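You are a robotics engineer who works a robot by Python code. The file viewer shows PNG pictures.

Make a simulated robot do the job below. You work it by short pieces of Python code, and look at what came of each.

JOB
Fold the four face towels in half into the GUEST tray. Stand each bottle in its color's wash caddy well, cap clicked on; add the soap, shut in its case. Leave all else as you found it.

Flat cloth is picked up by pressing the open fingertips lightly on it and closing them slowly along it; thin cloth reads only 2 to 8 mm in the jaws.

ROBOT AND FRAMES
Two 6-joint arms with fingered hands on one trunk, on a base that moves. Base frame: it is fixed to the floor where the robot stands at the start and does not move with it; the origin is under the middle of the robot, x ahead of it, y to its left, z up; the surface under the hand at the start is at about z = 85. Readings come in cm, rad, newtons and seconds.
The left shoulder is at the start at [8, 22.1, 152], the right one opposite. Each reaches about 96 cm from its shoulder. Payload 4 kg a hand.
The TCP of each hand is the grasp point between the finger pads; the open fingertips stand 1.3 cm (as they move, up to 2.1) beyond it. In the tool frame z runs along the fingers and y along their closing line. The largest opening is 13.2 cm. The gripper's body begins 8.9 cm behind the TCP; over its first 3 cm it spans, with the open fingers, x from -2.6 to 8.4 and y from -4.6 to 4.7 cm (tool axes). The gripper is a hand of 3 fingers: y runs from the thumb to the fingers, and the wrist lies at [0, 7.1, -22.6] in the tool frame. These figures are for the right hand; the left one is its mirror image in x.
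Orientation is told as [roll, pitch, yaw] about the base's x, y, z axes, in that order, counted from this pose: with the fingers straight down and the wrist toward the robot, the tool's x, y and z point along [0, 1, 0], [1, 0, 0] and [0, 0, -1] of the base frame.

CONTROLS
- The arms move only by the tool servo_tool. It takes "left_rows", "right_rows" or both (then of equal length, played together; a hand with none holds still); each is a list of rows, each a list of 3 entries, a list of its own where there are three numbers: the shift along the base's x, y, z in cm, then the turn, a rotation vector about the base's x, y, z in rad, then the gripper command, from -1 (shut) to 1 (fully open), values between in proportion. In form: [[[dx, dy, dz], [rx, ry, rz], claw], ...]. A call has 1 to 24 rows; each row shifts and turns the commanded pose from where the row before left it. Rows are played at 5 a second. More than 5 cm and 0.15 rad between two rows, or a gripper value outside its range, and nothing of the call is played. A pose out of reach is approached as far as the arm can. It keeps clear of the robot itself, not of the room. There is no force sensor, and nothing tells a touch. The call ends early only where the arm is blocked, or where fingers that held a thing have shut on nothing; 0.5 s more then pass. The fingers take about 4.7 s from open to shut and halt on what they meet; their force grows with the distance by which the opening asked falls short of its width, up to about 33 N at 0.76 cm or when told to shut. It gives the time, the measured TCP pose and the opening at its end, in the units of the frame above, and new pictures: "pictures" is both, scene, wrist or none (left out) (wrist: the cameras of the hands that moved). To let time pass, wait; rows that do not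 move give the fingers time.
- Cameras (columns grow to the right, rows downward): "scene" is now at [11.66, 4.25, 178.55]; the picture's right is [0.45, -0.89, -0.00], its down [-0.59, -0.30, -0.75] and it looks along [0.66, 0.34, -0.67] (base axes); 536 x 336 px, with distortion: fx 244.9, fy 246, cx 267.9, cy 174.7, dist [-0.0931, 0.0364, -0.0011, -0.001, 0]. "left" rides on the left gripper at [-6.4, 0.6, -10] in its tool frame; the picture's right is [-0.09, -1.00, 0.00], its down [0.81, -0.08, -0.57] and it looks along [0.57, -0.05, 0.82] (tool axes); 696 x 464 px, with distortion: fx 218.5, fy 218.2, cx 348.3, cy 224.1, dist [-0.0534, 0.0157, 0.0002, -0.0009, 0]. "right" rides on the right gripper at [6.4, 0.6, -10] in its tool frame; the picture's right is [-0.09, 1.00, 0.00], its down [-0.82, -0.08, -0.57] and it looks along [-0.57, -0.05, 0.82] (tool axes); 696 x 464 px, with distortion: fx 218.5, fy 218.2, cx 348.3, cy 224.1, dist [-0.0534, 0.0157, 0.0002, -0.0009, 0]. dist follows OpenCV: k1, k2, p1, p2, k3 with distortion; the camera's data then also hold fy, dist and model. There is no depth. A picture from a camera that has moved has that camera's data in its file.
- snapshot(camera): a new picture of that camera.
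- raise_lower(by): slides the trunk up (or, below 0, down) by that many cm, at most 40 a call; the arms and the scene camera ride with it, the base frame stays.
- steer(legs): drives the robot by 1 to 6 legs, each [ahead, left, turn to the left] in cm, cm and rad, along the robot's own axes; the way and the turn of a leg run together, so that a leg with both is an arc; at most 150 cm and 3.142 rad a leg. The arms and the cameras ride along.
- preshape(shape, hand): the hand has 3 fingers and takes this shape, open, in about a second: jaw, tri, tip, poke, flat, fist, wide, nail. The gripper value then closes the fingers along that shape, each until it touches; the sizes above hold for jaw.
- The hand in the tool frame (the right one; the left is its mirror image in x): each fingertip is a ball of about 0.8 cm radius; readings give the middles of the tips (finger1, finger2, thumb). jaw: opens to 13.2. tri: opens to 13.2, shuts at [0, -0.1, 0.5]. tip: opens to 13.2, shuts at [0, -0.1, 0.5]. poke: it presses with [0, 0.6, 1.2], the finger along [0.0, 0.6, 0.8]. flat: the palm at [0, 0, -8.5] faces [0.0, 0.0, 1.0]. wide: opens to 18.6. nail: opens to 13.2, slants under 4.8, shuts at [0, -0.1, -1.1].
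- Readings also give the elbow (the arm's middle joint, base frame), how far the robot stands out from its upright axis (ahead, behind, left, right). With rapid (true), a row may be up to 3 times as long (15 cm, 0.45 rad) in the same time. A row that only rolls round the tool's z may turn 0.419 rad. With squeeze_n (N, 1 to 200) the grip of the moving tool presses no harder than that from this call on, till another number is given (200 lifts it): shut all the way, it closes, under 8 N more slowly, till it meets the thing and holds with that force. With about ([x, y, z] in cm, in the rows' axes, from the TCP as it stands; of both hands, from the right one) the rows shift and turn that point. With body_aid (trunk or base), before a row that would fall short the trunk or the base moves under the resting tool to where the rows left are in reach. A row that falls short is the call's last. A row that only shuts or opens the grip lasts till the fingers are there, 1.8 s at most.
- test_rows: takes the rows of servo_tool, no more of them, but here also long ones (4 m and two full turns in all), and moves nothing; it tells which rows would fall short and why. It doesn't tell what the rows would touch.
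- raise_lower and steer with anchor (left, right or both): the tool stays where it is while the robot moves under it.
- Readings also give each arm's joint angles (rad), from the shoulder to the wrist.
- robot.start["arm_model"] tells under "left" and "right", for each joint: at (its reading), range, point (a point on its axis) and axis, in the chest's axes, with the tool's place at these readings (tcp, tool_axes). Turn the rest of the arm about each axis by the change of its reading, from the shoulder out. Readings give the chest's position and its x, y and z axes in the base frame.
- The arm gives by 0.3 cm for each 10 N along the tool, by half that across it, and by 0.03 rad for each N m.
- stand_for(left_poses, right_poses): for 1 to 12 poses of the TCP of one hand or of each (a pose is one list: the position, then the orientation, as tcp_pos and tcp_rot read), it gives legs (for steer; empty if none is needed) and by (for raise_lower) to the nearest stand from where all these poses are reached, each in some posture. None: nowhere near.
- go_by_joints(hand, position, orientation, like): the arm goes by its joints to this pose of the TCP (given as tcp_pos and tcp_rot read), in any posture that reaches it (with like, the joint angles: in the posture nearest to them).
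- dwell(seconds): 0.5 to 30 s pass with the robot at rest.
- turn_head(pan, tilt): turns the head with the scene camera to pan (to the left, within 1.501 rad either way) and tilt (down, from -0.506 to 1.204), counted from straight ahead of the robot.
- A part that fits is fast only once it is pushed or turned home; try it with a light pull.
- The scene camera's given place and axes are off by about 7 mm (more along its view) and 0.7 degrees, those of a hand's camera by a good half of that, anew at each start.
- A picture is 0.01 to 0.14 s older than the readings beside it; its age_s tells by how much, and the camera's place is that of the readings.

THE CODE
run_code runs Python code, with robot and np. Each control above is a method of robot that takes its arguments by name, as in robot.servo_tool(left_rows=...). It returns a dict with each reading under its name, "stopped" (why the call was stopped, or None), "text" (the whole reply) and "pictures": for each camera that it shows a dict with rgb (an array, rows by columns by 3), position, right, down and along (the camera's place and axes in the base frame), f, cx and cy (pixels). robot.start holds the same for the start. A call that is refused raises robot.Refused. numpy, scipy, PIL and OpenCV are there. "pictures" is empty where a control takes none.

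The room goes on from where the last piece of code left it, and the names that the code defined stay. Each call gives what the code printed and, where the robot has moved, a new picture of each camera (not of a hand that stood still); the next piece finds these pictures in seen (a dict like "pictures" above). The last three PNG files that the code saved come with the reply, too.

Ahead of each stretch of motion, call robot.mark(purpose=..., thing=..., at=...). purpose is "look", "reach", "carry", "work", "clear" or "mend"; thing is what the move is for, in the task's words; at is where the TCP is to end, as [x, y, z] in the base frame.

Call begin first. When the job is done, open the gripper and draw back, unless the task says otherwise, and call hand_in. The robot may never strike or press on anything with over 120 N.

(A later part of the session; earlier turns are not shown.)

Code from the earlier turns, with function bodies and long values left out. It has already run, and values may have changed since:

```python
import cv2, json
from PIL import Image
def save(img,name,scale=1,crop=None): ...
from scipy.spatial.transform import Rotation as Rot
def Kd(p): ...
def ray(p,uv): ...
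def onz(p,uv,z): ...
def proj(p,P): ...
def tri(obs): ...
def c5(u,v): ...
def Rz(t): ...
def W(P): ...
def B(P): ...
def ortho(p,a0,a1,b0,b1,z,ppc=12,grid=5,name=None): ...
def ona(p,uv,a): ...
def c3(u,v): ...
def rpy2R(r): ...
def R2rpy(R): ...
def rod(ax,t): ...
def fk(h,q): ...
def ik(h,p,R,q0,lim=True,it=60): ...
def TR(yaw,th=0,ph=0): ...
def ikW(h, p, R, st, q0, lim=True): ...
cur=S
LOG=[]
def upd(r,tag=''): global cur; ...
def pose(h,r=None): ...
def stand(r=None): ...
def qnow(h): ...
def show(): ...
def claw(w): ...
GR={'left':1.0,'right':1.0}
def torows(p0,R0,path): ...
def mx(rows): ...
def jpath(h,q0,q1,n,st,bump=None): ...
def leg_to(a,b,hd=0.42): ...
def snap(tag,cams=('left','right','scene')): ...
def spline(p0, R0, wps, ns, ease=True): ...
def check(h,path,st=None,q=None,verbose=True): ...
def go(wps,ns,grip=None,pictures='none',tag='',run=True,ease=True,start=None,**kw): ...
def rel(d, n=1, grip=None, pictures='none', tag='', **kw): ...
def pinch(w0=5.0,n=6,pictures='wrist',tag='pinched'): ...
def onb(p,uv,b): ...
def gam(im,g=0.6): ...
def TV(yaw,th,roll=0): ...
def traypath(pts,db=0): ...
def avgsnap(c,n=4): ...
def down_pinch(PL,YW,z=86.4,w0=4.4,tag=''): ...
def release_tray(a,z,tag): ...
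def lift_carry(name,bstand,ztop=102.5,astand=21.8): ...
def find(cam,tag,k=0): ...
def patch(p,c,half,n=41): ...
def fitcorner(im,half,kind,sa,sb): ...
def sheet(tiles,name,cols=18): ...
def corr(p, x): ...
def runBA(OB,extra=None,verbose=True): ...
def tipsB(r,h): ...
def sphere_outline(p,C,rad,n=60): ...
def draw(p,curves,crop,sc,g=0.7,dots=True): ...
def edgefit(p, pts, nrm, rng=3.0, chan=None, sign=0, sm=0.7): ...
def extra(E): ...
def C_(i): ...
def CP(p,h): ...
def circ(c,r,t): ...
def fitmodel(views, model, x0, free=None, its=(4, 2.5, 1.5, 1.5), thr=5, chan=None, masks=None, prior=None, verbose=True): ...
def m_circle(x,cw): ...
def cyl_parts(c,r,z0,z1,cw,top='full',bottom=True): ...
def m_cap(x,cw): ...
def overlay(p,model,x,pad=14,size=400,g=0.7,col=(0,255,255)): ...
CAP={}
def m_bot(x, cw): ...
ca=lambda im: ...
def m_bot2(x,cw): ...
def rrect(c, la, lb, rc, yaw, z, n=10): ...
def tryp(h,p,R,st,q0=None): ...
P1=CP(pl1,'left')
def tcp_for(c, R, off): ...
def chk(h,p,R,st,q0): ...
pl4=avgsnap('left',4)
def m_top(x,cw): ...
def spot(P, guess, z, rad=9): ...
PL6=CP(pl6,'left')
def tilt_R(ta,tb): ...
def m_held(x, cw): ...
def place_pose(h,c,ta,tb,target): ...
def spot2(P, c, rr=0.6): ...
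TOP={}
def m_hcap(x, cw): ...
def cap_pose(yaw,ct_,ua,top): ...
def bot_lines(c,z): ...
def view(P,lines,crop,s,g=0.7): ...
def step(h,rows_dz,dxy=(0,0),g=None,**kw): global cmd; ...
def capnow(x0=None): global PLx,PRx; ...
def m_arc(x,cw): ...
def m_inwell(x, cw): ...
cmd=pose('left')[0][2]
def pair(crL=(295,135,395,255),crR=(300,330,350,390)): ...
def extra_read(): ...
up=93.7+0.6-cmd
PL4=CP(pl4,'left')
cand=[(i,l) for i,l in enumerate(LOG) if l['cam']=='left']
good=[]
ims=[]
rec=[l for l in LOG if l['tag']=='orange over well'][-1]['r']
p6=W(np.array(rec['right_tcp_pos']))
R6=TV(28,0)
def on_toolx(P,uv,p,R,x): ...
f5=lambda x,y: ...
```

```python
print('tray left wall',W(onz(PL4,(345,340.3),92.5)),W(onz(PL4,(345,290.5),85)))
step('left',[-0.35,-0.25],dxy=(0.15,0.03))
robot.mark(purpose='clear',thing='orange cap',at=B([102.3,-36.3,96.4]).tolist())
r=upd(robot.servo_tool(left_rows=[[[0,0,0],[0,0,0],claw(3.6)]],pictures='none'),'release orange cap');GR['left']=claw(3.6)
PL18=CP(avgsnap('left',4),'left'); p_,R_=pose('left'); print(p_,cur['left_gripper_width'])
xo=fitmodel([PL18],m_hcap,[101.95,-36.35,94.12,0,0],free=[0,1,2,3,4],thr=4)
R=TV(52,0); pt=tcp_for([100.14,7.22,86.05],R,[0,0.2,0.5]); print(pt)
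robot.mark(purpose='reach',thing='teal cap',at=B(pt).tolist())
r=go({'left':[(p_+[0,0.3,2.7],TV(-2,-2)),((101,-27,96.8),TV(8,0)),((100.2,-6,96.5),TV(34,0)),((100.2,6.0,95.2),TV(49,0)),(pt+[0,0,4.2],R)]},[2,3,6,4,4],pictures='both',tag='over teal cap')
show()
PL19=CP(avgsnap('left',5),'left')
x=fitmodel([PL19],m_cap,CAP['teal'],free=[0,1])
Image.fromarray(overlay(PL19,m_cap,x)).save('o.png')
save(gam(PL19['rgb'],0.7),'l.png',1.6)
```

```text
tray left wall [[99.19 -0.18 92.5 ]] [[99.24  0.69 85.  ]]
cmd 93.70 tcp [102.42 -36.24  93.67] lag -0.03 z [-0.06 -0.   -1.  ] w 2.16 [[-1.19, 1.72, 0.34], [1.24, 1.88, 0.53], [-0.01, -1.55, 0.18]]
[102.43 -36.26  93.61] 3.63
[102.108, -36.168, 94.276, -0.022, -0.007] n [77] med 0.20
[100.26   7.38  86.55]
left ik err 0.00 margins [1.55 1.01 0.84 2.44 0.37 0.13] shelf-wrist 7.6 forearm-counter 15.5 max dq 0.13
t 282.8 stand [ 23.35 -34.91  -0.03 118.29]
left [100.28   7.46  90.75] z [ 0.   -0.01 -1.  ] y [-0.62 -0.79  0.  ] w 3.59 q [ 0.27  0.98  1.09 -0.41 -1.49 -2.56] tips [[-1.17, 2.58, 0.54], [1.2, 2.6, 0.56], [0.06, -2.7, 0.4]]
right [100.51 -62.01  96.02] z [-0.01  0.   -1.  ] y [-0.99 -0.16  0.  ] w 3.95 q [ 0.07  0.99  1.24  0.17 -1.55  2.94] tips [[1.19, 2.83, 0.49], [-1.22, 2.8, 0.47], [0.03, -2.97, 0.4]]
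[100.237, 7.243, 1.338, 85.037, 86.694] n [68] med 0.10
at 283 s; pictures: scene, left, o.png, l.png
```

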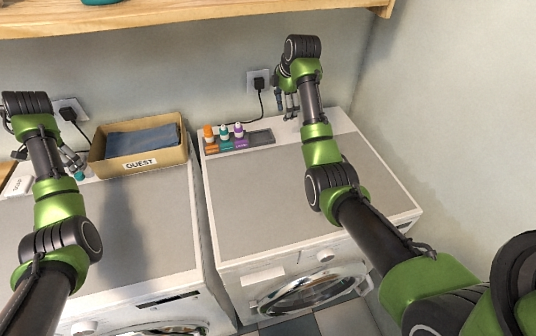

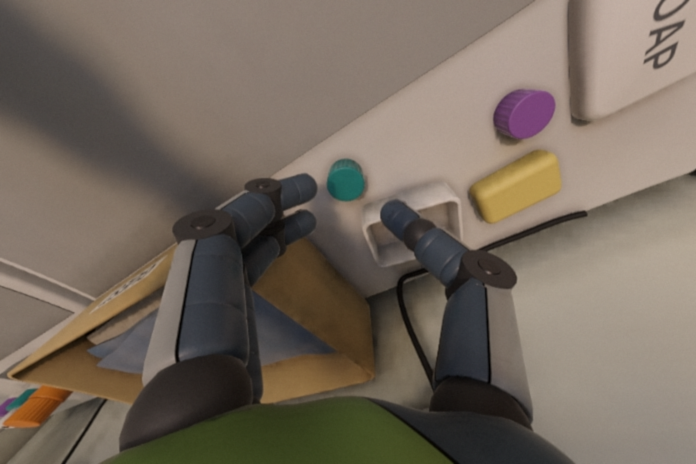

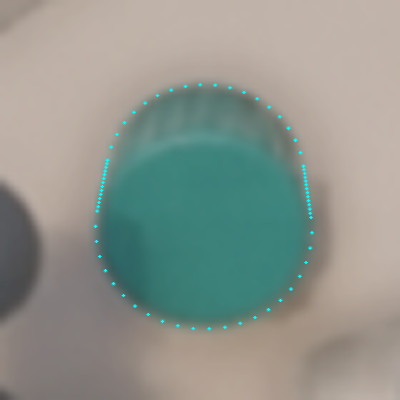

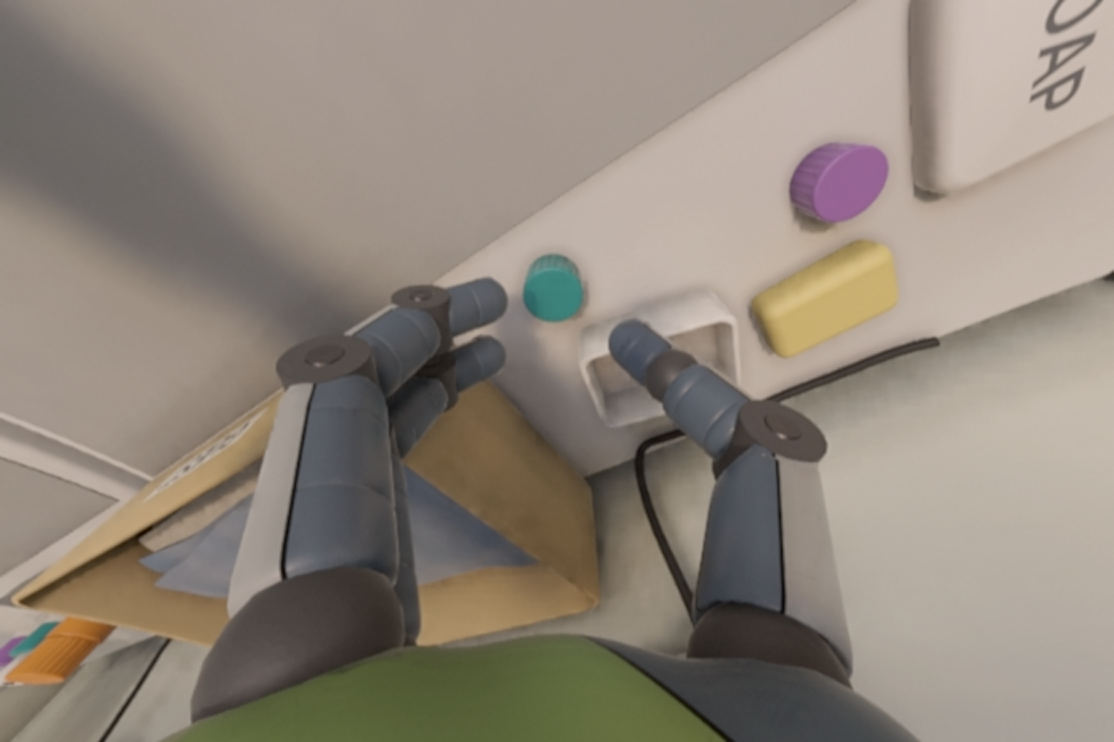

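```python
PR19=CP(avgsnap('right',10),'right')
xo2=fitmodel([PL18,PR19],m_hcap,xo,free=[0,1,2,3,4],thr=4)
a=cv2.resize(gam(PR19['rgb'],0.7)[330:390,300:350],None,fx=10,fy=10,interpolation=cv2.INTER_CUBIC)
b=cv2.resize(gam(PRx['rgb'],0.7)[330:390,300:350],None,fx=10,fy=10,interpolation=cv2.INTER_CUBIC)
c=view(PL18,[(m_hcap(xo2,W(PL18['position'])),(0,255,255))],(295,135,395,255),5)
Image.fromarray(np.hstack([a,b,c])).save('o.png')
xp=fitmodel([PL19],m_cap,CAP['purple'],free=[0,1]); xp=fitmodel([PL19,PL4],m_cap,CAP['purple'],free=[0,1])
ims=[gam(ortho(P_,101,112,3,23,z,ppc=36,grid=2),0.7) for P_,z in ((PL19,87.5),(P1,87.5),(PL19,87.9),(P1,87.9))]
Image.fromarray(np.vstack([np.hstack(ims[:2]),np.hstack(ims[2:])])).save('or.png')
save(gam(PL19['rgb'],0.7),'l.png',6,(345,130,585,290))
```

```text
[102.101, -36.228, 94.161, -0.018, -0.007] n [78, 74] med 0.21
[102.436, 19.278, 1.349, 85.0, 86.679] n [65] med 0.10
[102.435, 19.282, 1.349, 85.0, 86.679] n [65, 68] med 0.10
at 283 s; pictures: o.png, or.png, l.png
```

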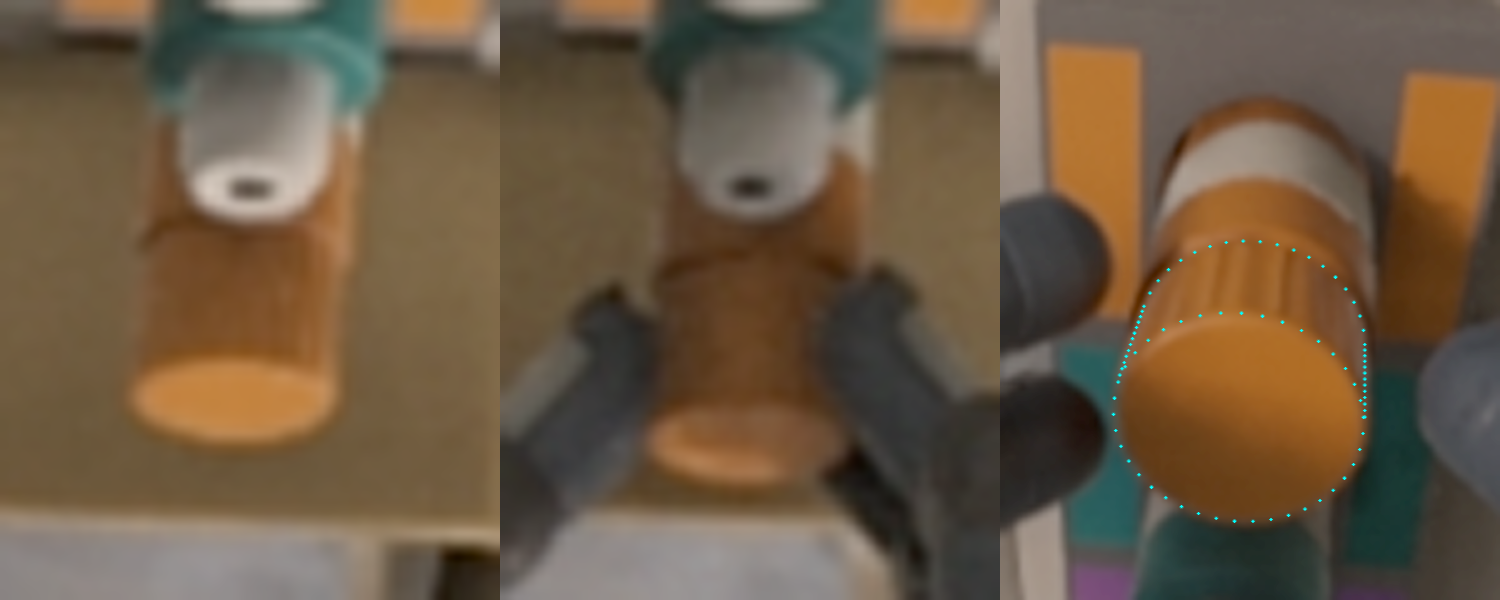

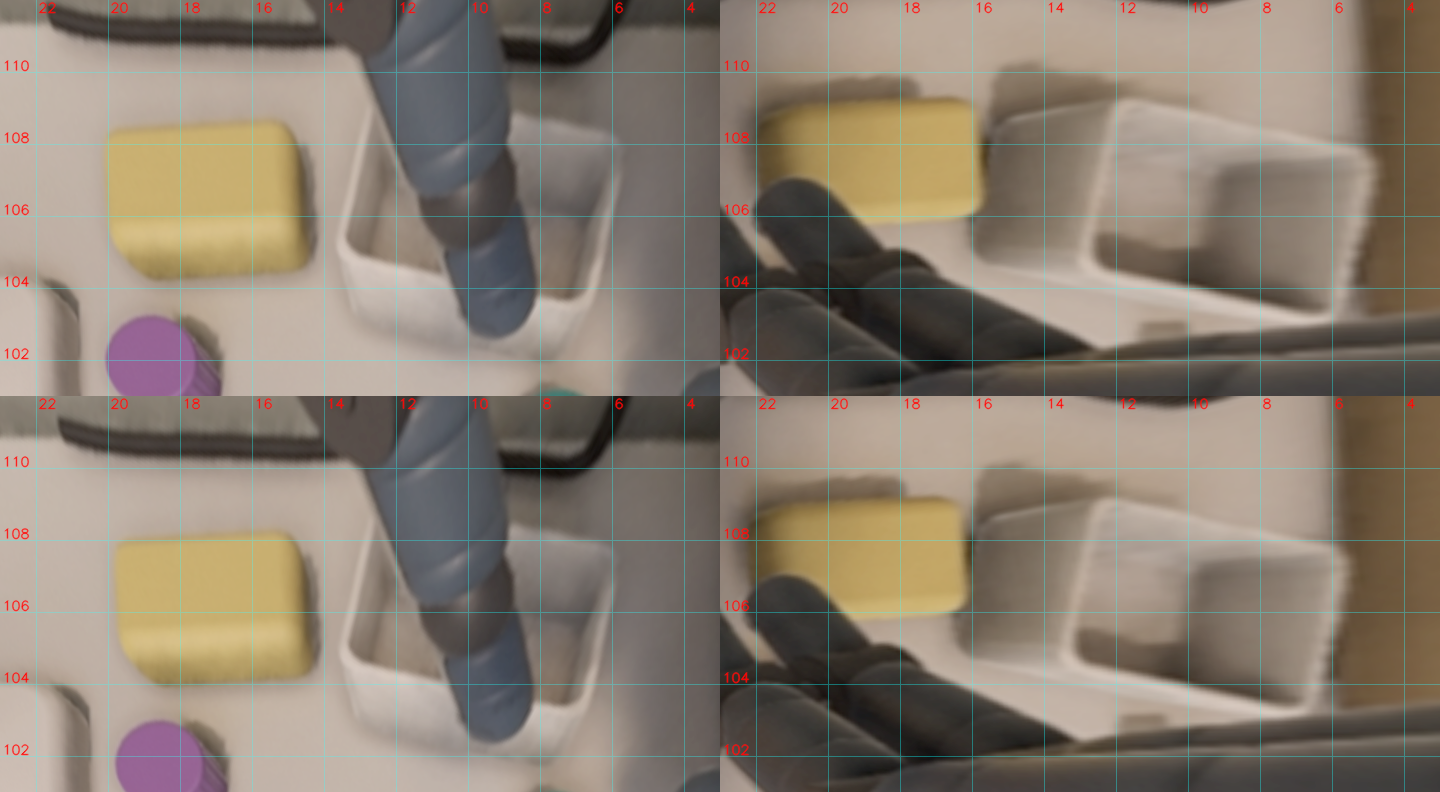

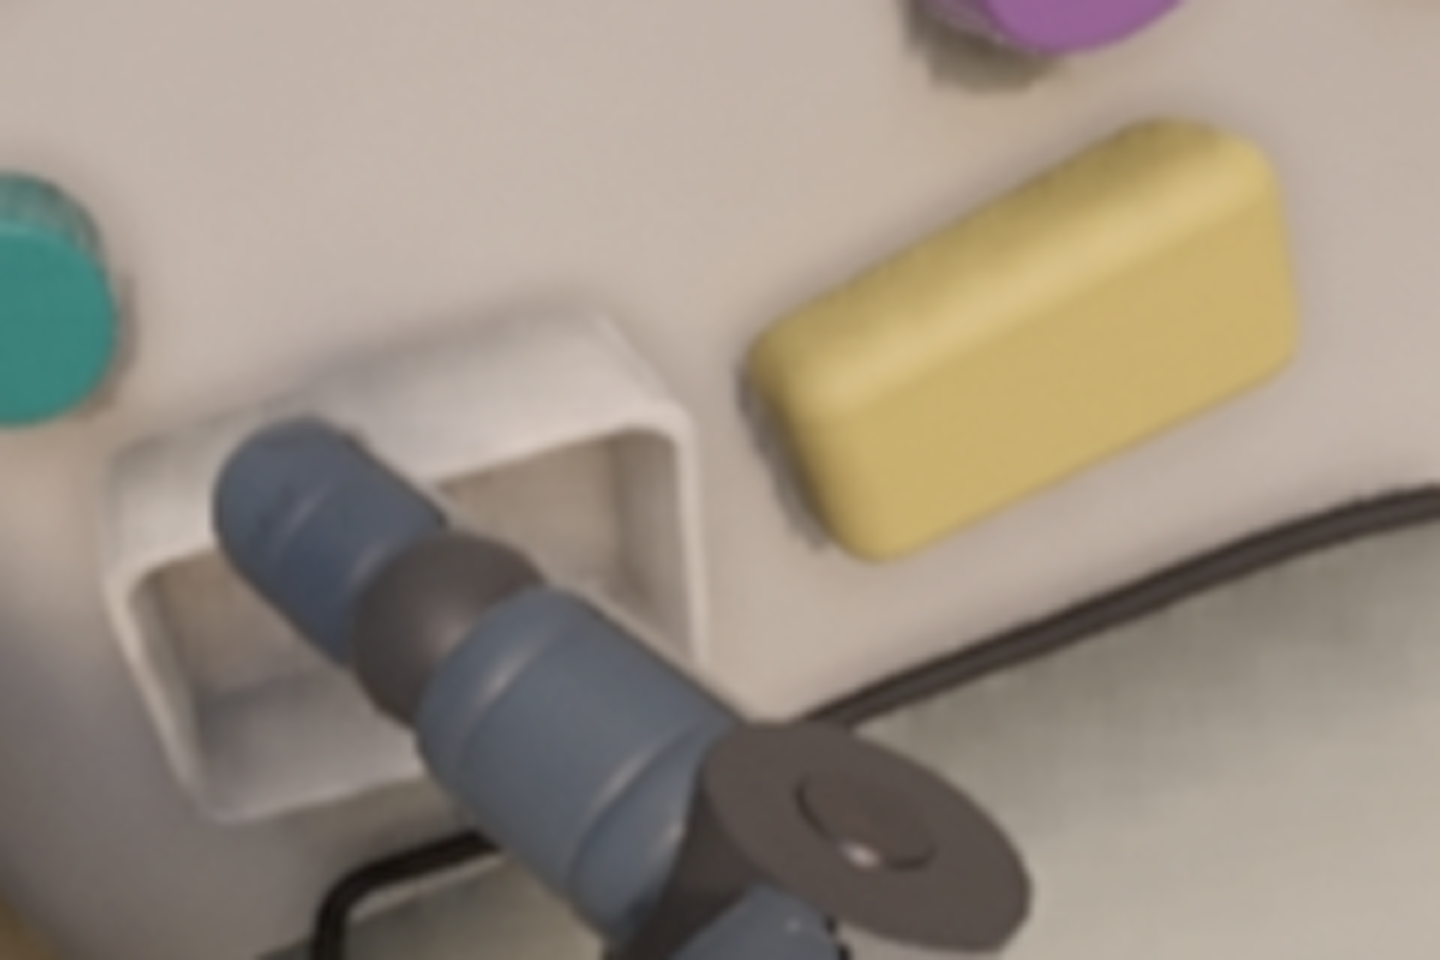

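```python
CAP['teal'][:2]=[100.24,7.24]; CAP['purple'][:2]=[102.435,19.28]
st=stand()
for th in (0,-2,-3.5):
    for z in (96,93.7,91.8):
        print(th,z,chk('left',(102.3,-46.3,z),TV(-14,th),st,qnow('left')),'| teal',chk('left',(102.3,-41.3,z),TV(-8,th),st,qnow('left')))
R=TV(58,0); pt=tcp_for([100.24,7.24,86.03],R,[0,0.2,0.5]); print(pt)
r=go({'left':[(pt+[0,0,2.3],R),(pt,R)]},[2,3],grip={'left':claw(3.3)},tag='at teal cap')
PL20=CP(avgsnap('left',4),'left')
x=fitmodel([PL20],m_cap,CAP['teal'],free=[0,1])
p_,R_=pose('left'); off=R_.T@(np.r_[x[:2],86.03]-p_); print(p_,'cap in tool',off,cur['left_gripper_width'])
if abs(off[0])<0.25 and abs(off[1]-0.2)<0.3:
    r=upd(robot.servo_tool(left_rows=[[[0,0,0],[0,0,0],-1]],squeeze_n=30,pictures='none'),'grip teal cap');GR['left']=-1
show()
PL21=CP(avgsnap('left',4),'left')
save(gam(np.hstack([PL20['rgb'][130:330,250:480],PL21['rgb'][130:330,250:480]]),0.7),'l.png',3)
```

```text
0 96 e0.00 elbow 0.61 j7m 0.08 j6m 0.79 sh 8.4 fc 26.6 | teal e0.00 elbow 0.83 j7m 0.11 j6m 0.67 sh 8.4 fc 22.9
0 93.7 e0.00 elbow 0.61 j7m 0.09 j6m 0.82 sh 10.7 fc 25.4 | teal e0.00 elbow 0.82 j7m 0.12 j6m 0.70 sh 10.7 fc 21.7
0 91.8 e0.00 elbow 0.60 j7m 0.09 j6m 0.85 sh 12.6 fc 24.6 | teal e0.00 elbow 0.82 j7m 0.12 j6m 0.73 sh 12.6 fc 20.8
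-2 96 e0.01 elbow 0.48 j7m 0.09 j6m 0.82 sh 8.2 fc 29.0 | teal e0.00 elbow 0.75 j7m 0.11 j6m 0.67 sh 8.2 fc 24.3
-2 93.7 e0.01 elbow 0.48 j7m 0.09 j6m 0.85 sh 10.5 fc 27.8 | teal e0.00 elbow 0.75 j7m 0.12 j6m 0.70 sh 10.5 fc 23.1
-2 91.8 e0.01 elbow 0.47 j7m 0.10 j6m 0.88 sh 12.4 fc 27.0 | teal e0.00 elbow 0.74 j7m 0.12 j6m 0.73 sh 12.4 fc 22.2
-3.5 96 e0.00 elbow 0.30 j7m 0.10 j6m 0.88 sh 8.0 fc 32.3 | teal e0.00 elbow 0.69 j7m 0.11 j6m 0.68 sh 8.0 fc 25.5
-3.5 93.7 e0.00 elbow 0.30 j7m 0.10 j6m 0.92 sh 10.3 fc 31.1 | teal e0.00 elbow 0.69 j7m 0.12 j6m 0.71 sh 10.3 fc 24.3
-3.5 91.8 e0.01 elbow 0.26 j7m 0.11 j6m 0.96 sh 12.2 fc 30.3 | teal e0.00 elbow 0.68 j7m 0.13 j6m 0.74 sh 12.2 fc 23.4
[100.35   7.41  86.53]
left ik err 0.01 margins [1.61 1.18 0.97 2.38 0.51 0.5 ] shelf-wrist 14.4 forearm-counter 14.9 max dq 0.06
[100.229, 7.258, 1.338, 85.037, 86.694] n [67] med 0.19
[100.35   7.29  86.58] cap in tool [-0.09  0.09  0.55] 3.21
t 285.4 stand [ 23.35 -34.91  -0.03 118.29]
left [100.36   7.31  86.58] z [-0.  0. -1.] y [-0.53 -0.85  0.  ] w 1.74 q [ 0.25  0.96  1.01 -0.48 -1.45 -2.42] tips [[-1.21, 1.87, 0.58], [1.22, 1.69, 0.48], [-0.03, -1.55, 0.37]]
right [100.5  -62.02  96.02] z [-0.01  0.   -1.  ] y [-0.99 -0.16  0.  ] w 3.95 q [ 0.07  0.99  1.24  0.17 -1.55  2.94] tips [[1.19, 2.83, 0.49], [-1.22, 2.8, 0.47], [0.03, -2.97, 0.4]]
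at 285 s; pictures: scene, left, l.png
```

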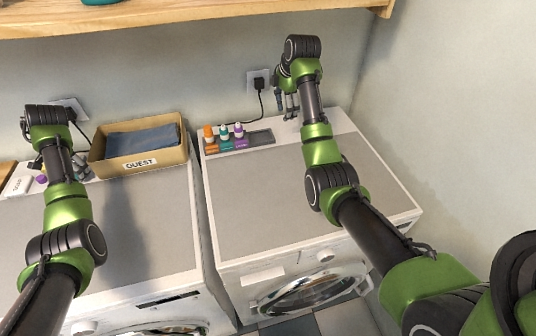

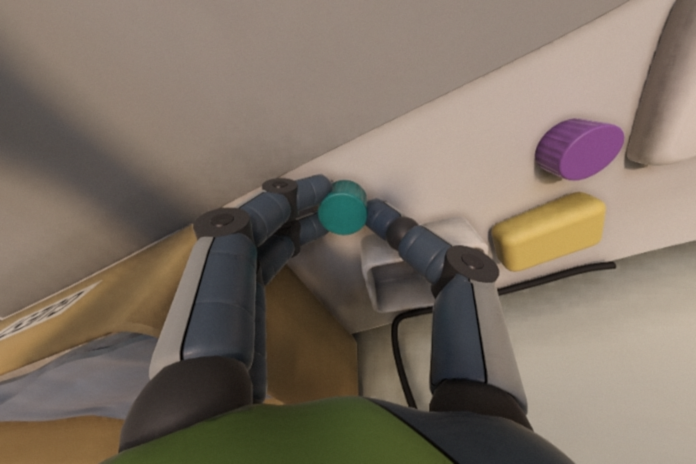

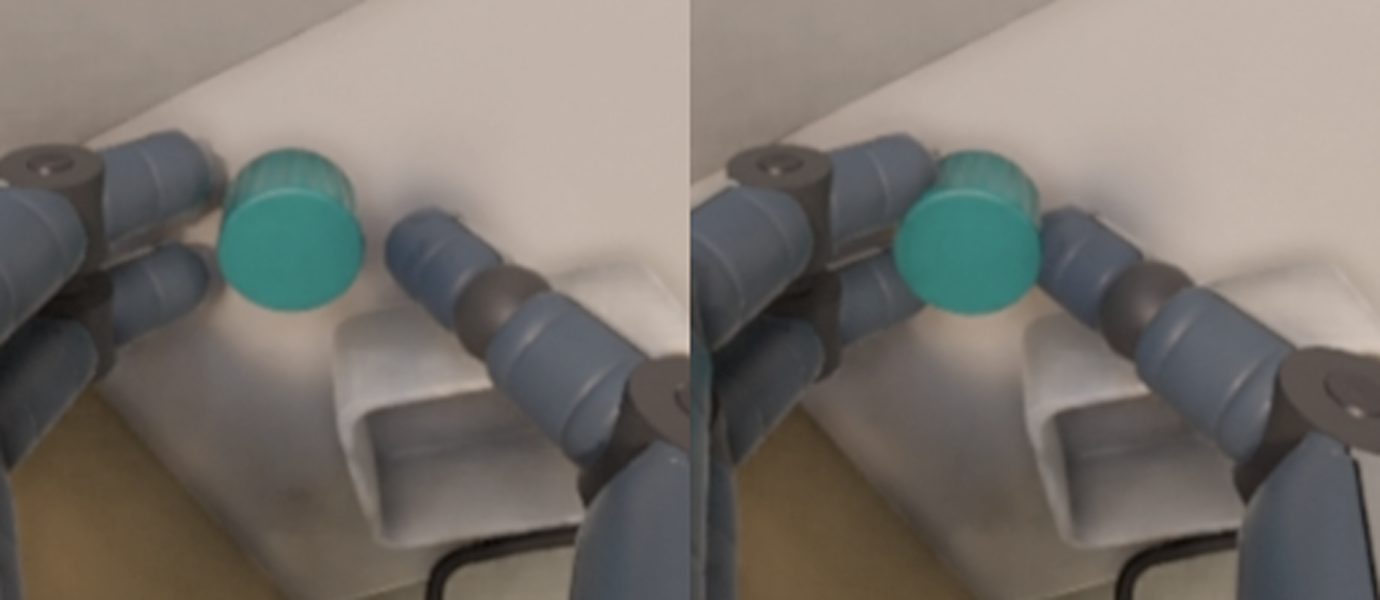

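```python
TOP['teal']=np.array([101.91,-41.31,93.7]); TOP['purple']=np.array([101.83,-46.25,93.7])
p_,R_=pose('left')
ct_=np.array([0.05,0.3,-0.25]); ua=np.array([0.0,0.05,-1.0]); ua/=np.linalg.norm(ua)
pc,Rcap=cap_pose(-8,ct_,ua,[*TOP['teal'][:2],96.3]); print(pc)
robot.mark(purpose='carry',thing='teal cap',at=B(pc-[0,0,2.3]).tolist())
r=go({'left':[(p_+[-0.1,0.1,5],TV(57,0)),((100.2,4.5,95.6),TV(50,0)),((100.4,-14,96.6),TV(25,0)),((101.6,-35,96.8),TV(-2,-2)),(pc,Rcap)]},[3,3,5,6,4],pictures='wrist',tag='teal cap over')
show()
xc=capnow(); xc2=fitmodel([PLx,PRx],m_hcap,xc,free=[0,1,2,3,4],thr=4)
print('teal top',W(onz(PRx,spot2(PRx,TOP['teal']),93.7)))
xb=fitmodel([PLx],m_inwell,[*TOP['teal'],0,0],free=[0,1,3],thr=4)
a=view(PLx,[(m_hcap(xc2,W(PLx['position'])),(0,255,255)),(m_inwell(xb,W(PLx['position'])),(255,0,255))],(295,135,395,255),8)
b=view(PRx,[(m_hcap(xc2,W(PRx['position'])),(0,255,255)),(bot_lines(TOP['teal'][:2],93.7)[:1],(255,0,255))],(300,325,350,385),16)
Image.fromarray(np.hstack([a,b])).save('o.png')
```

```text
[102.2  -41.3   96.04]
left ik err 0.01 margins [1.49 0.93 0.69 2.38 0.37 0.11] shelf-wrist 7.4 forearm-counter 15.3 max dq 0.08
t 291.0 stand [ 23.35 -34.91  -0.03 118.29]
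left [102.19 -41.29  96.01] z [-0.05  0.01 -1.  ] y [-0.99  0.14  0.05] w 1.76 q [-0.37  1.22  0.76 -0.16 -1.35 -2.9 ] tips [[-1.1, 1.67, 0.46], [1.26, 1.63, 0.45], [-0.01, -1.6, 0.45]]
right [100.5  -62.14  95.99] z [-0.01  0.   -1.  ] y [-0.99 -0.16  0.  ] w 3.95 q [ 0.07  0.99  1.24  0.17 -1.55  2.94] tips [[1.19, 2.83, 0.49], [-1.22, 2.8, 0.47], [0.03, -2.97, 0.4]]
[101.9, -41.168, 96.17, -0.036, 0.028] n [69] med 0.27
[101.918, -41.087, 96.321, -0.016, 0.023] n [65, 60] med 0.36
teal top [[101.94 -41.34  93.7 ]]
[101.89, -41.323, 93.7, -0.026, 0.0] n [39] med 0.29
at 291 s; pictures: scene, left, o.png
```

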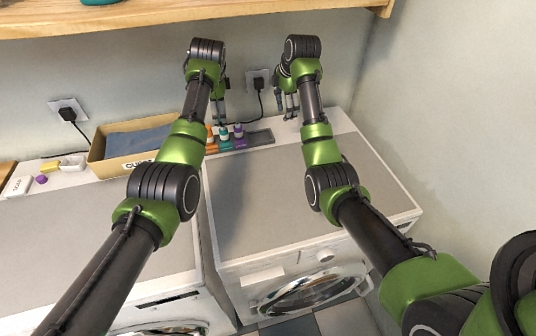

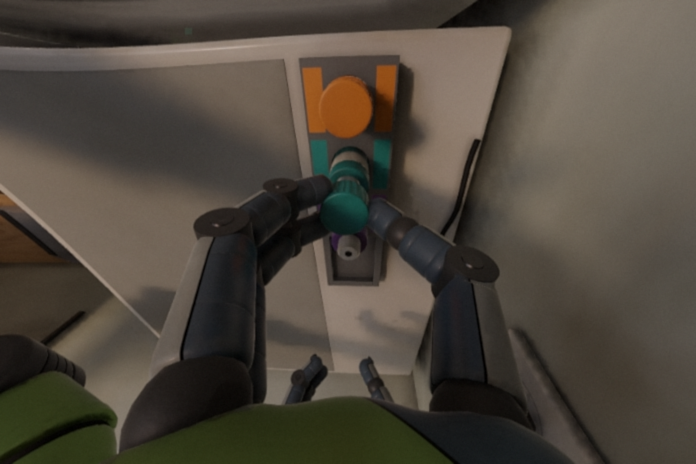

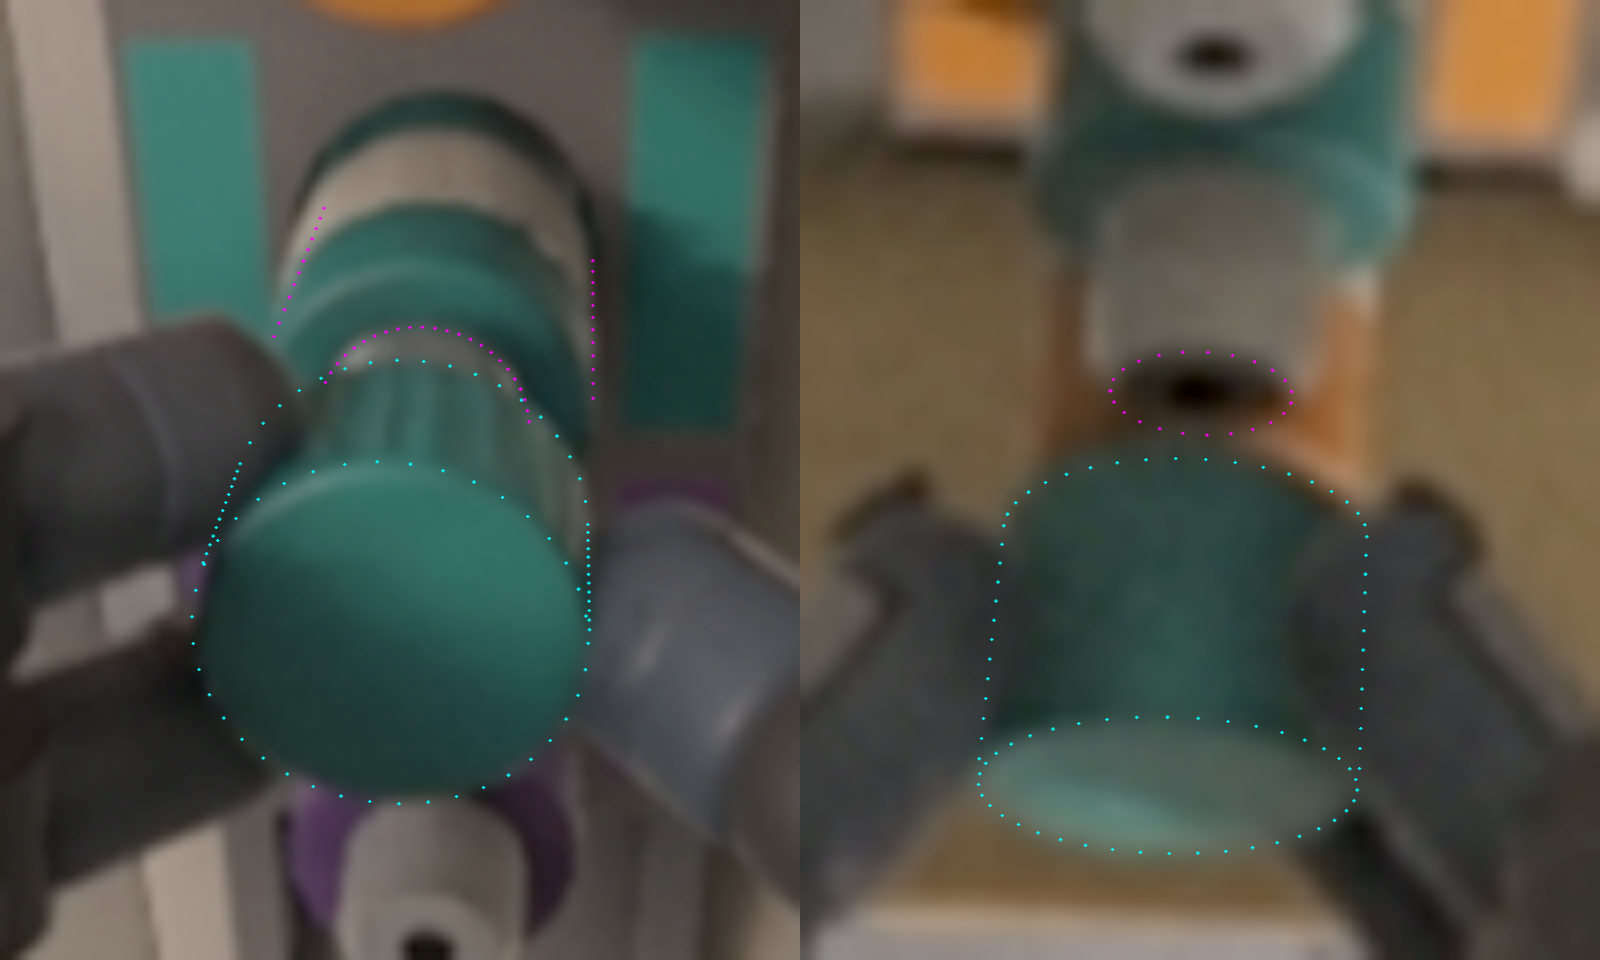

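```python
p_,R_=pose('left'); ct_=R_.T@(xc2[:3]-p_)
def press_rows(h,c,ta,tb,target,dzs):
    # first row centres and levels, all rows go down
    global cmd
    p,R=pose(h); pp,RR=place_pose(h,c,ta,tb,[target[0],target[1],c[2]])
    rv=B(Rot.from_matrix(RR@R.T).as_rotvec()); d=pp-p
    rows=[[B(d*(i==0)+[0,0,dz]).tolist(),(rv*(i==0)).tolist(),GR[h]] for i,dz in enumerate(dzs)]
    r=upd(robot.servo_tool(**{h+'_rows':rows},pictures='none')); cmd=p[2]+d[2]+sum(dzs); p,R=pose(h)
    print('cmd %.2f'%cmd,'tcp',p,'lag %.2f'%(p[2]-cmd),'z',R[:,2].round(3),'w',cur[h+'_gripper_width'],cur[h+'_fingertips'])
robot.mark(purpose='work',thing='teal cap',at=B([102.2,-41.5,93.7]).tolist())
press_rows('left',xc2[:3],-0.005,0.018,[101.92,-41.32],[-0.25,-0.55,-0.7,-0.6,-0.55,-0.5,-0.45,-0.4,-0.3,0])
PLa,PRa=PLx,PRx
xc=capnow(); xc2=fitmodel([PLx,PRx],m_hcap,xc,free=[0,1,2,3,4],thr=4)
pair(crR=(300,315,350,375))
```

```text
cmd 91.71 tcp [102.27 -41.52  93.56] lag 1.85 z [-0.05  0.02 -1.  ] w 1.99 [[-1.22, 1.81, 0.53], [1.2, 1.7, 0.36], [0.07, -1.56, 0.17]]
[101.825, -41.631, 93.624, -0.064, 0.159] n [68] med 0.41
[101.851, -41.491, 93.86, -0.039, 0.066] n [59, 28] med 0.32
at 293 s; pictures: scene, left, o.png
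```

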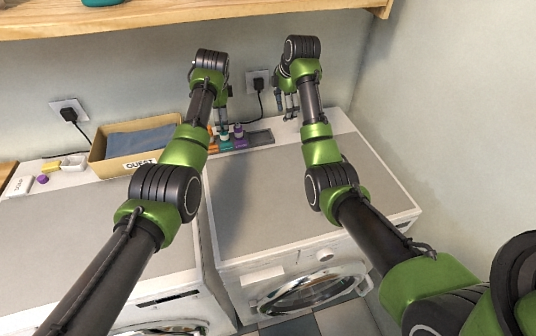

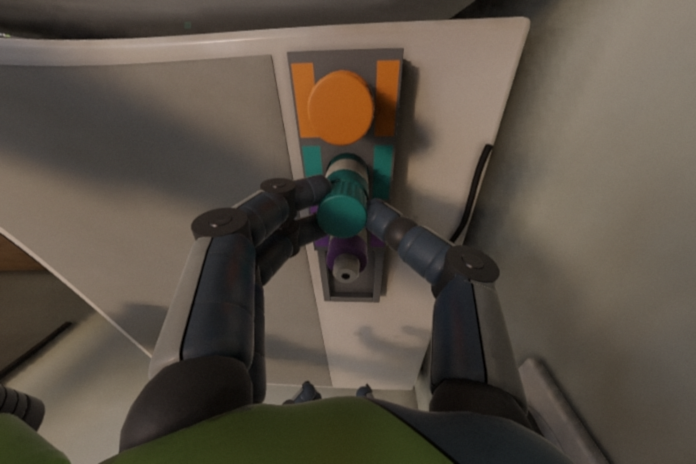

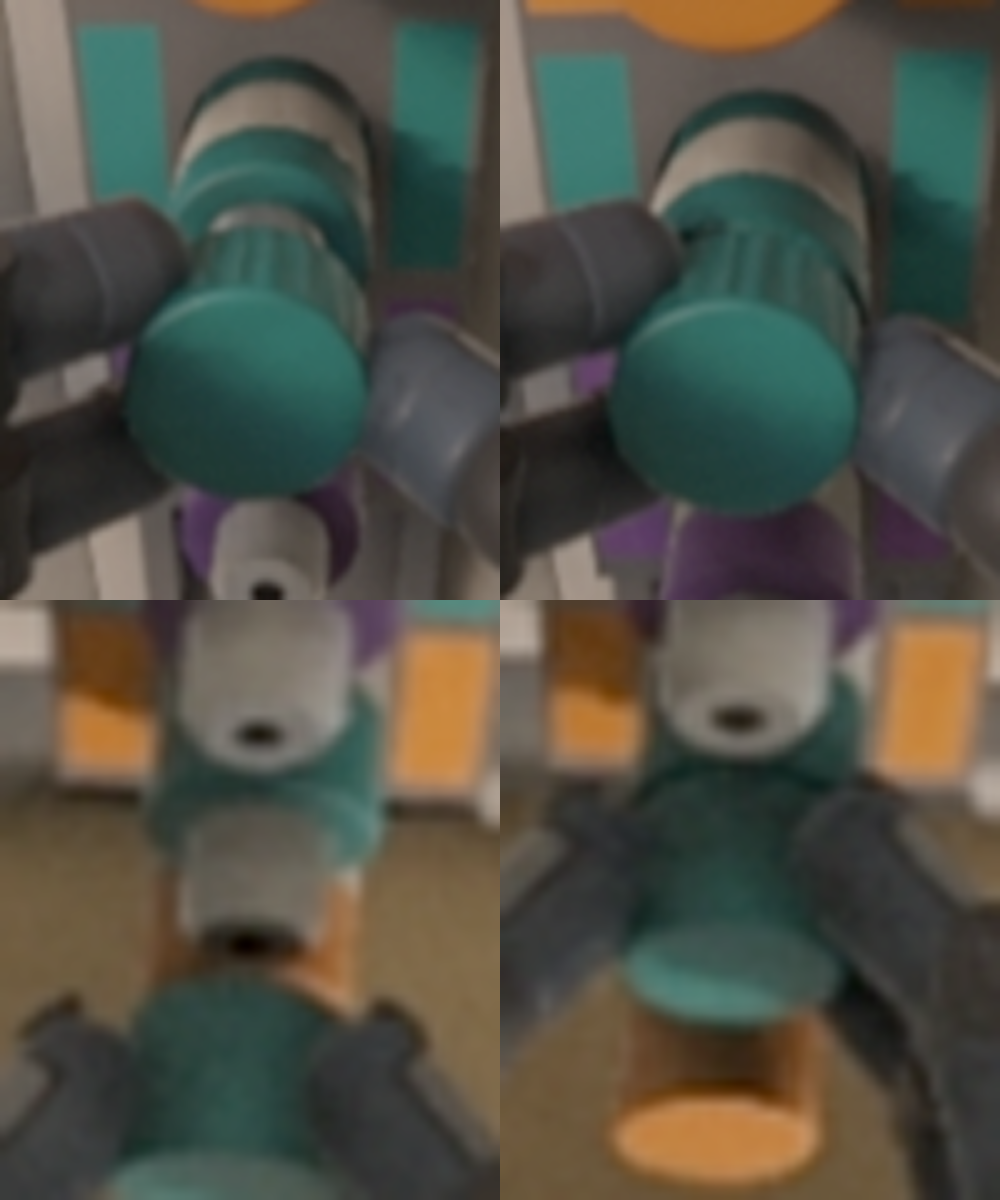

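```python
xc=fitmodel([PLx],m_hcap,[101.88,-41.33,94.15,-0.03,0.02],free=[0,1,2,3],thr=3,its=(2,1.5,1.5)); xc2=fitmodel([PLx,PRx],m_hcap,xc,free=[0,1,2,3],thr=3,its=(2,1.5,1.5))
a=view(PLx,[(m_hcap(xc2,W(PLx['position'])),(0,255,255))],(295,135,395,255),8,0.55)
b=view(PRx,[(m_hcap(xc2,W(PRx['position'])),(0,255,255))],(300,315,350,375),16,0.55)
Image.fromarray(np.hstack([a,b])).save('o2.png')
PLa,PRa=PLx,PRx
up=93.8+0.6-cmd
step('left',[up*0.4,up*0.35,up*0.25],dxy=(0.08,0))
xc=capnow([101.85,-41.3,94.75,-0.03,0.01])
pair(crR=(300,315,350,375))
```

```text
[101.862, -41.426, 93.957, -0.044, 0.02] n [64] med 0.31
[101.86, -41.44, 93.929, -0.047, 0.02] n [64, 30] med 0.40
cmd 94.40 tcp [102.28 -41.48  94.37] lag -0.03 z [-0.06  0.03 -1.  ] w 1.91 [[-1.2, 1.89, 0.51], [1.2, 1.64, 0.48], [0.04, -1.48, 0.35]]
[101.852, -41.374, 94.609, -0.055, 0.012] n [63] med 0.31
at 294 s; pictures: scene, left, o2.png, o.png
```

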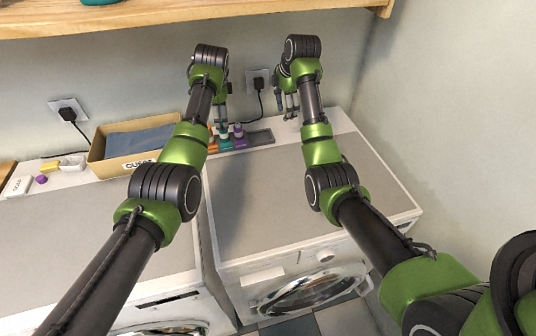

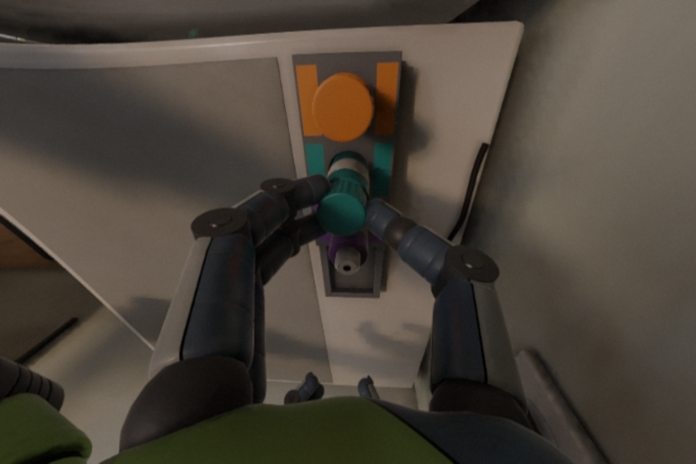

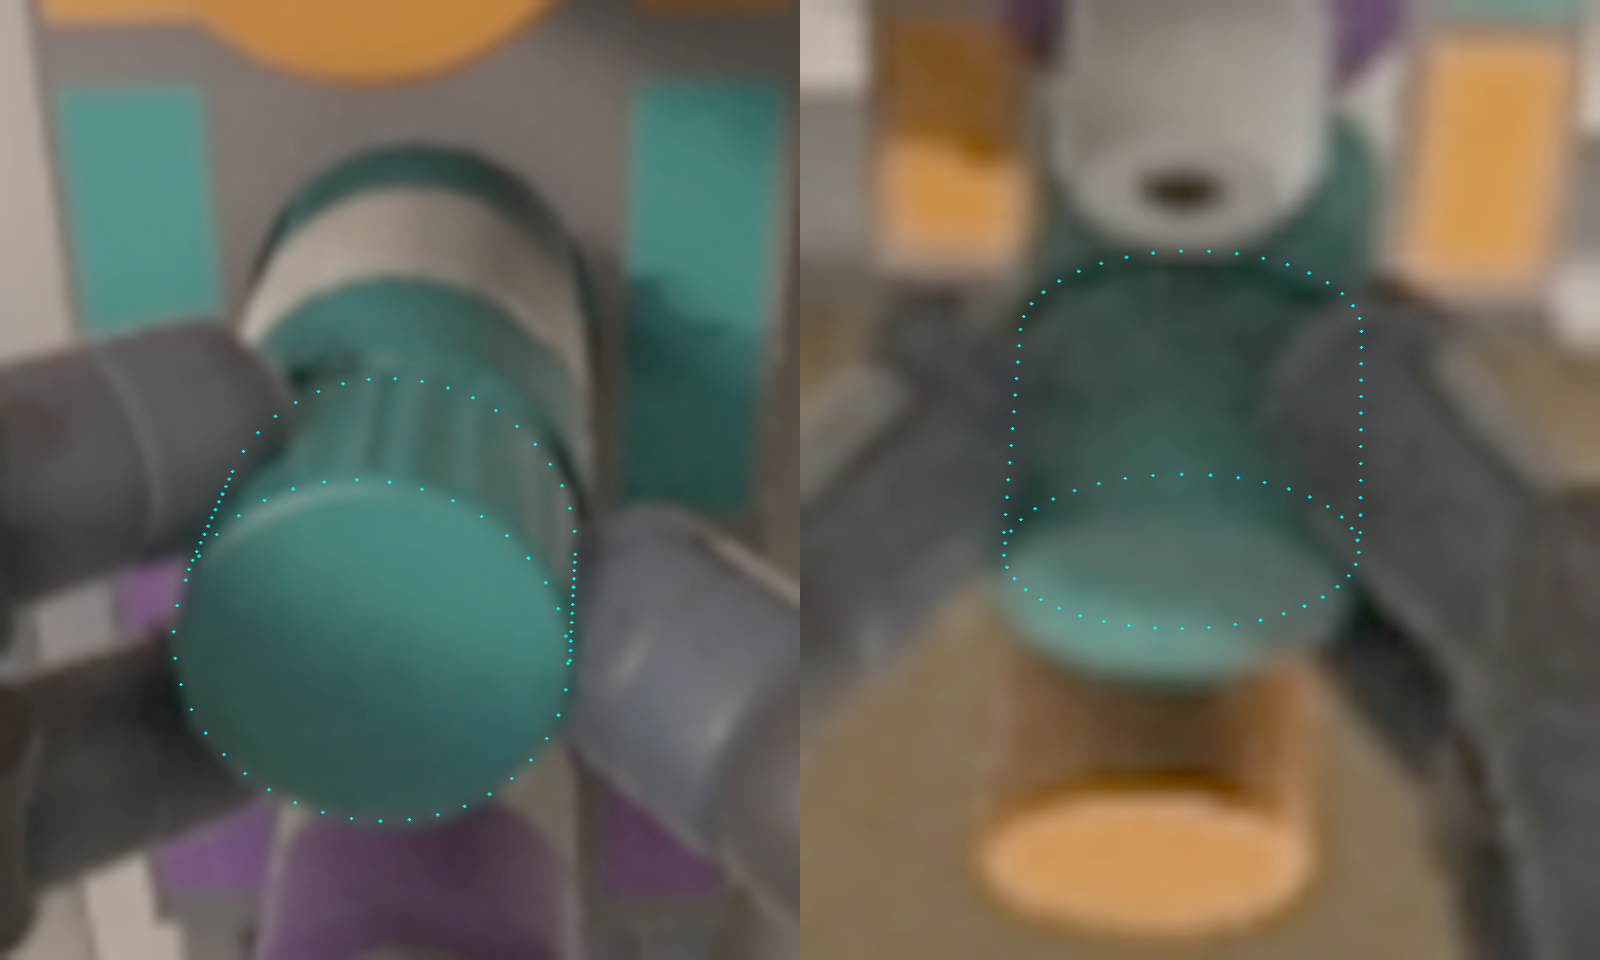

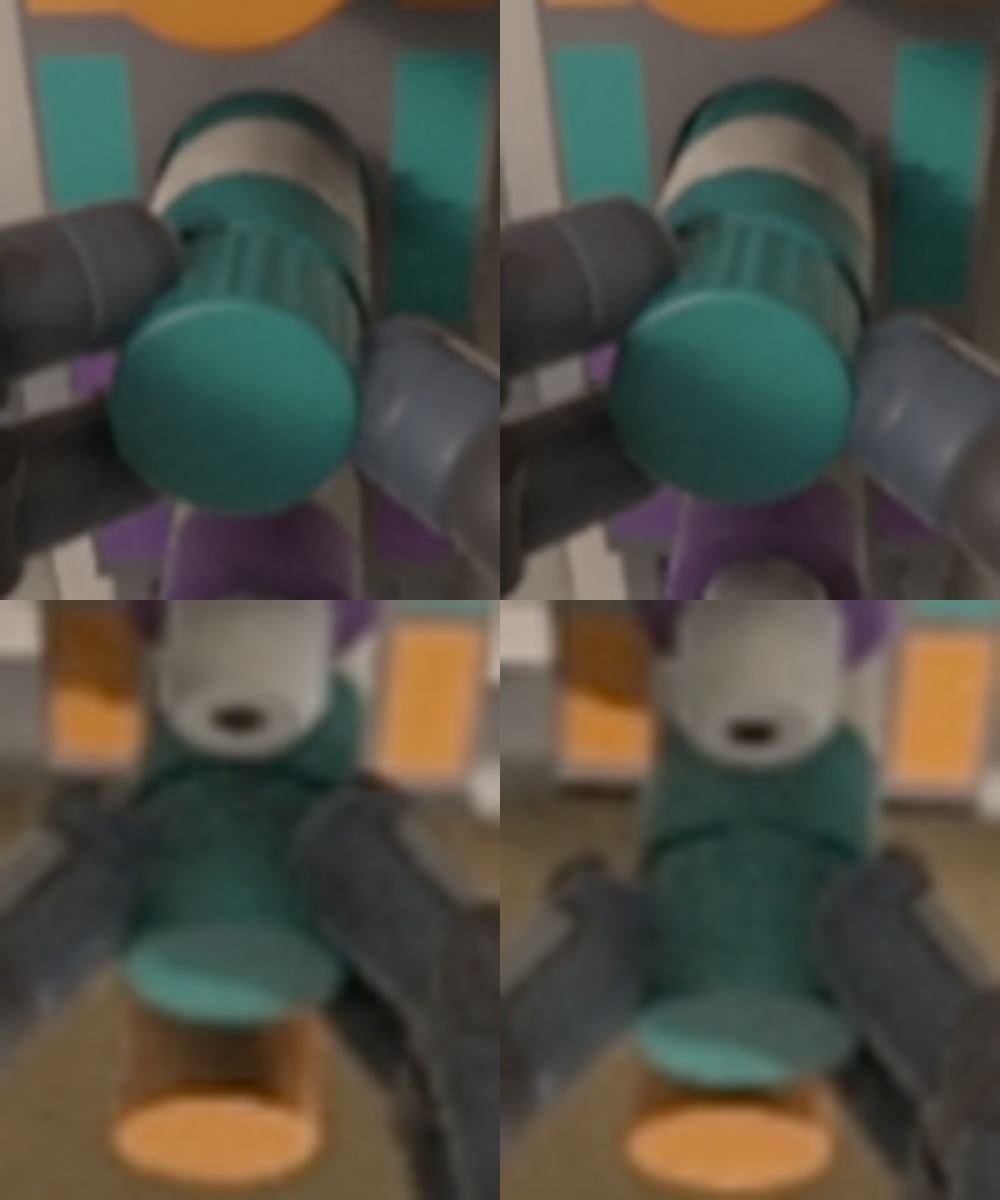

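```python
step('left',[-0.36,-0.26],dxy=(0.05,0.02))
robot.mark(purpose='clear',thing='teal cap',at=B([102.3,-41.3,96.6]).tolist())
r=upd(robot.servo_tool(left_rows=[[[0,0,0],[0,0,0],claw(3.5)]],pictures='none'),'release teal cap');GR['left']=claw(3.5)
p_,R_=pose('left'); print(p_,cur['left_gripper_width'])
R=TV(37,1.5); pt=tcp_for([*CAP['purple'][:2],86.03],R,[0,0.2,0.5]); print(pt)
robot.mark(purpose='reach',thing='purple cap',at=B(pt).tolist())
r=go({'left':[(p_+[0,0.3,2.8],TV(-7,-2)),((101.2,-30,96.8),TV(2,0)),((100.6,-6,96.5),TV(21,0)),((101.6,12,94.6),TV(33,1)),(pt+[0,0,4.2],R)]},[2,4,6,5,4],pictures='both',tag='over purple cap')
show()
PL22=CP(avgsnap('left',6),'left')
x=fitmodel([PL22],m_cap,CAP['purple'],free=[0,1])
Image.fromarray(overlay(PL22,m_cap,x)).save('o.png')
save(gam(PL22['rgb'],0.7),'l.png',1.6)
```

```text
cmd 93.78 tcp [102.35 -41.48  93.78] lag 0.00 z [-0.06  0.03 -1.  ] w 1.91 [[-1.2, 1.89, 0.51], [1.2, 1.64, 0.48], [0.04, -1.48, 0.35]]
[102.33 -41.48  93.78] 3.49
[102.58  19.39  86.54]
left ik err 0.00 margins [1.43 0.93 0.65 2.67 0.41 0.08] shelf-wrist 7.6 forearm-counter 15.4 max dq 0.13
t 301.2 stand [ 23.35 -34.91  -0.03 118.29]
left [102.55  19.68  90.69] z [ 0.02  0.01 -1.  ] y [-0.8  -0.6  -0.03] w 3.51 q [ 0.45  1.17  0.69 -0.16 -1.15 -2.9 ] tips [[-1.23, 2.64, 0.47], [1.23, 2.5, 0.52], [-0.06, -2.54, 0.37]]
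right [100.5  -61.98  96.03] z [-0.  0. -1.] y [-0.99 -0.16  0.  ] w 3.95 q [ 0.07  0.99  1.24  0.17 -1.55  2.94] tips [[1.19, 2.83, 0.49], [-1.22, 2.8, 0.47], [0.03, -2.97, 0.4]]
[102.467, 19.308, 1.349, 85.0, 86.679] n [66] med 0.20
at 301 s; pictures: scene, left, o.png, l.png
```

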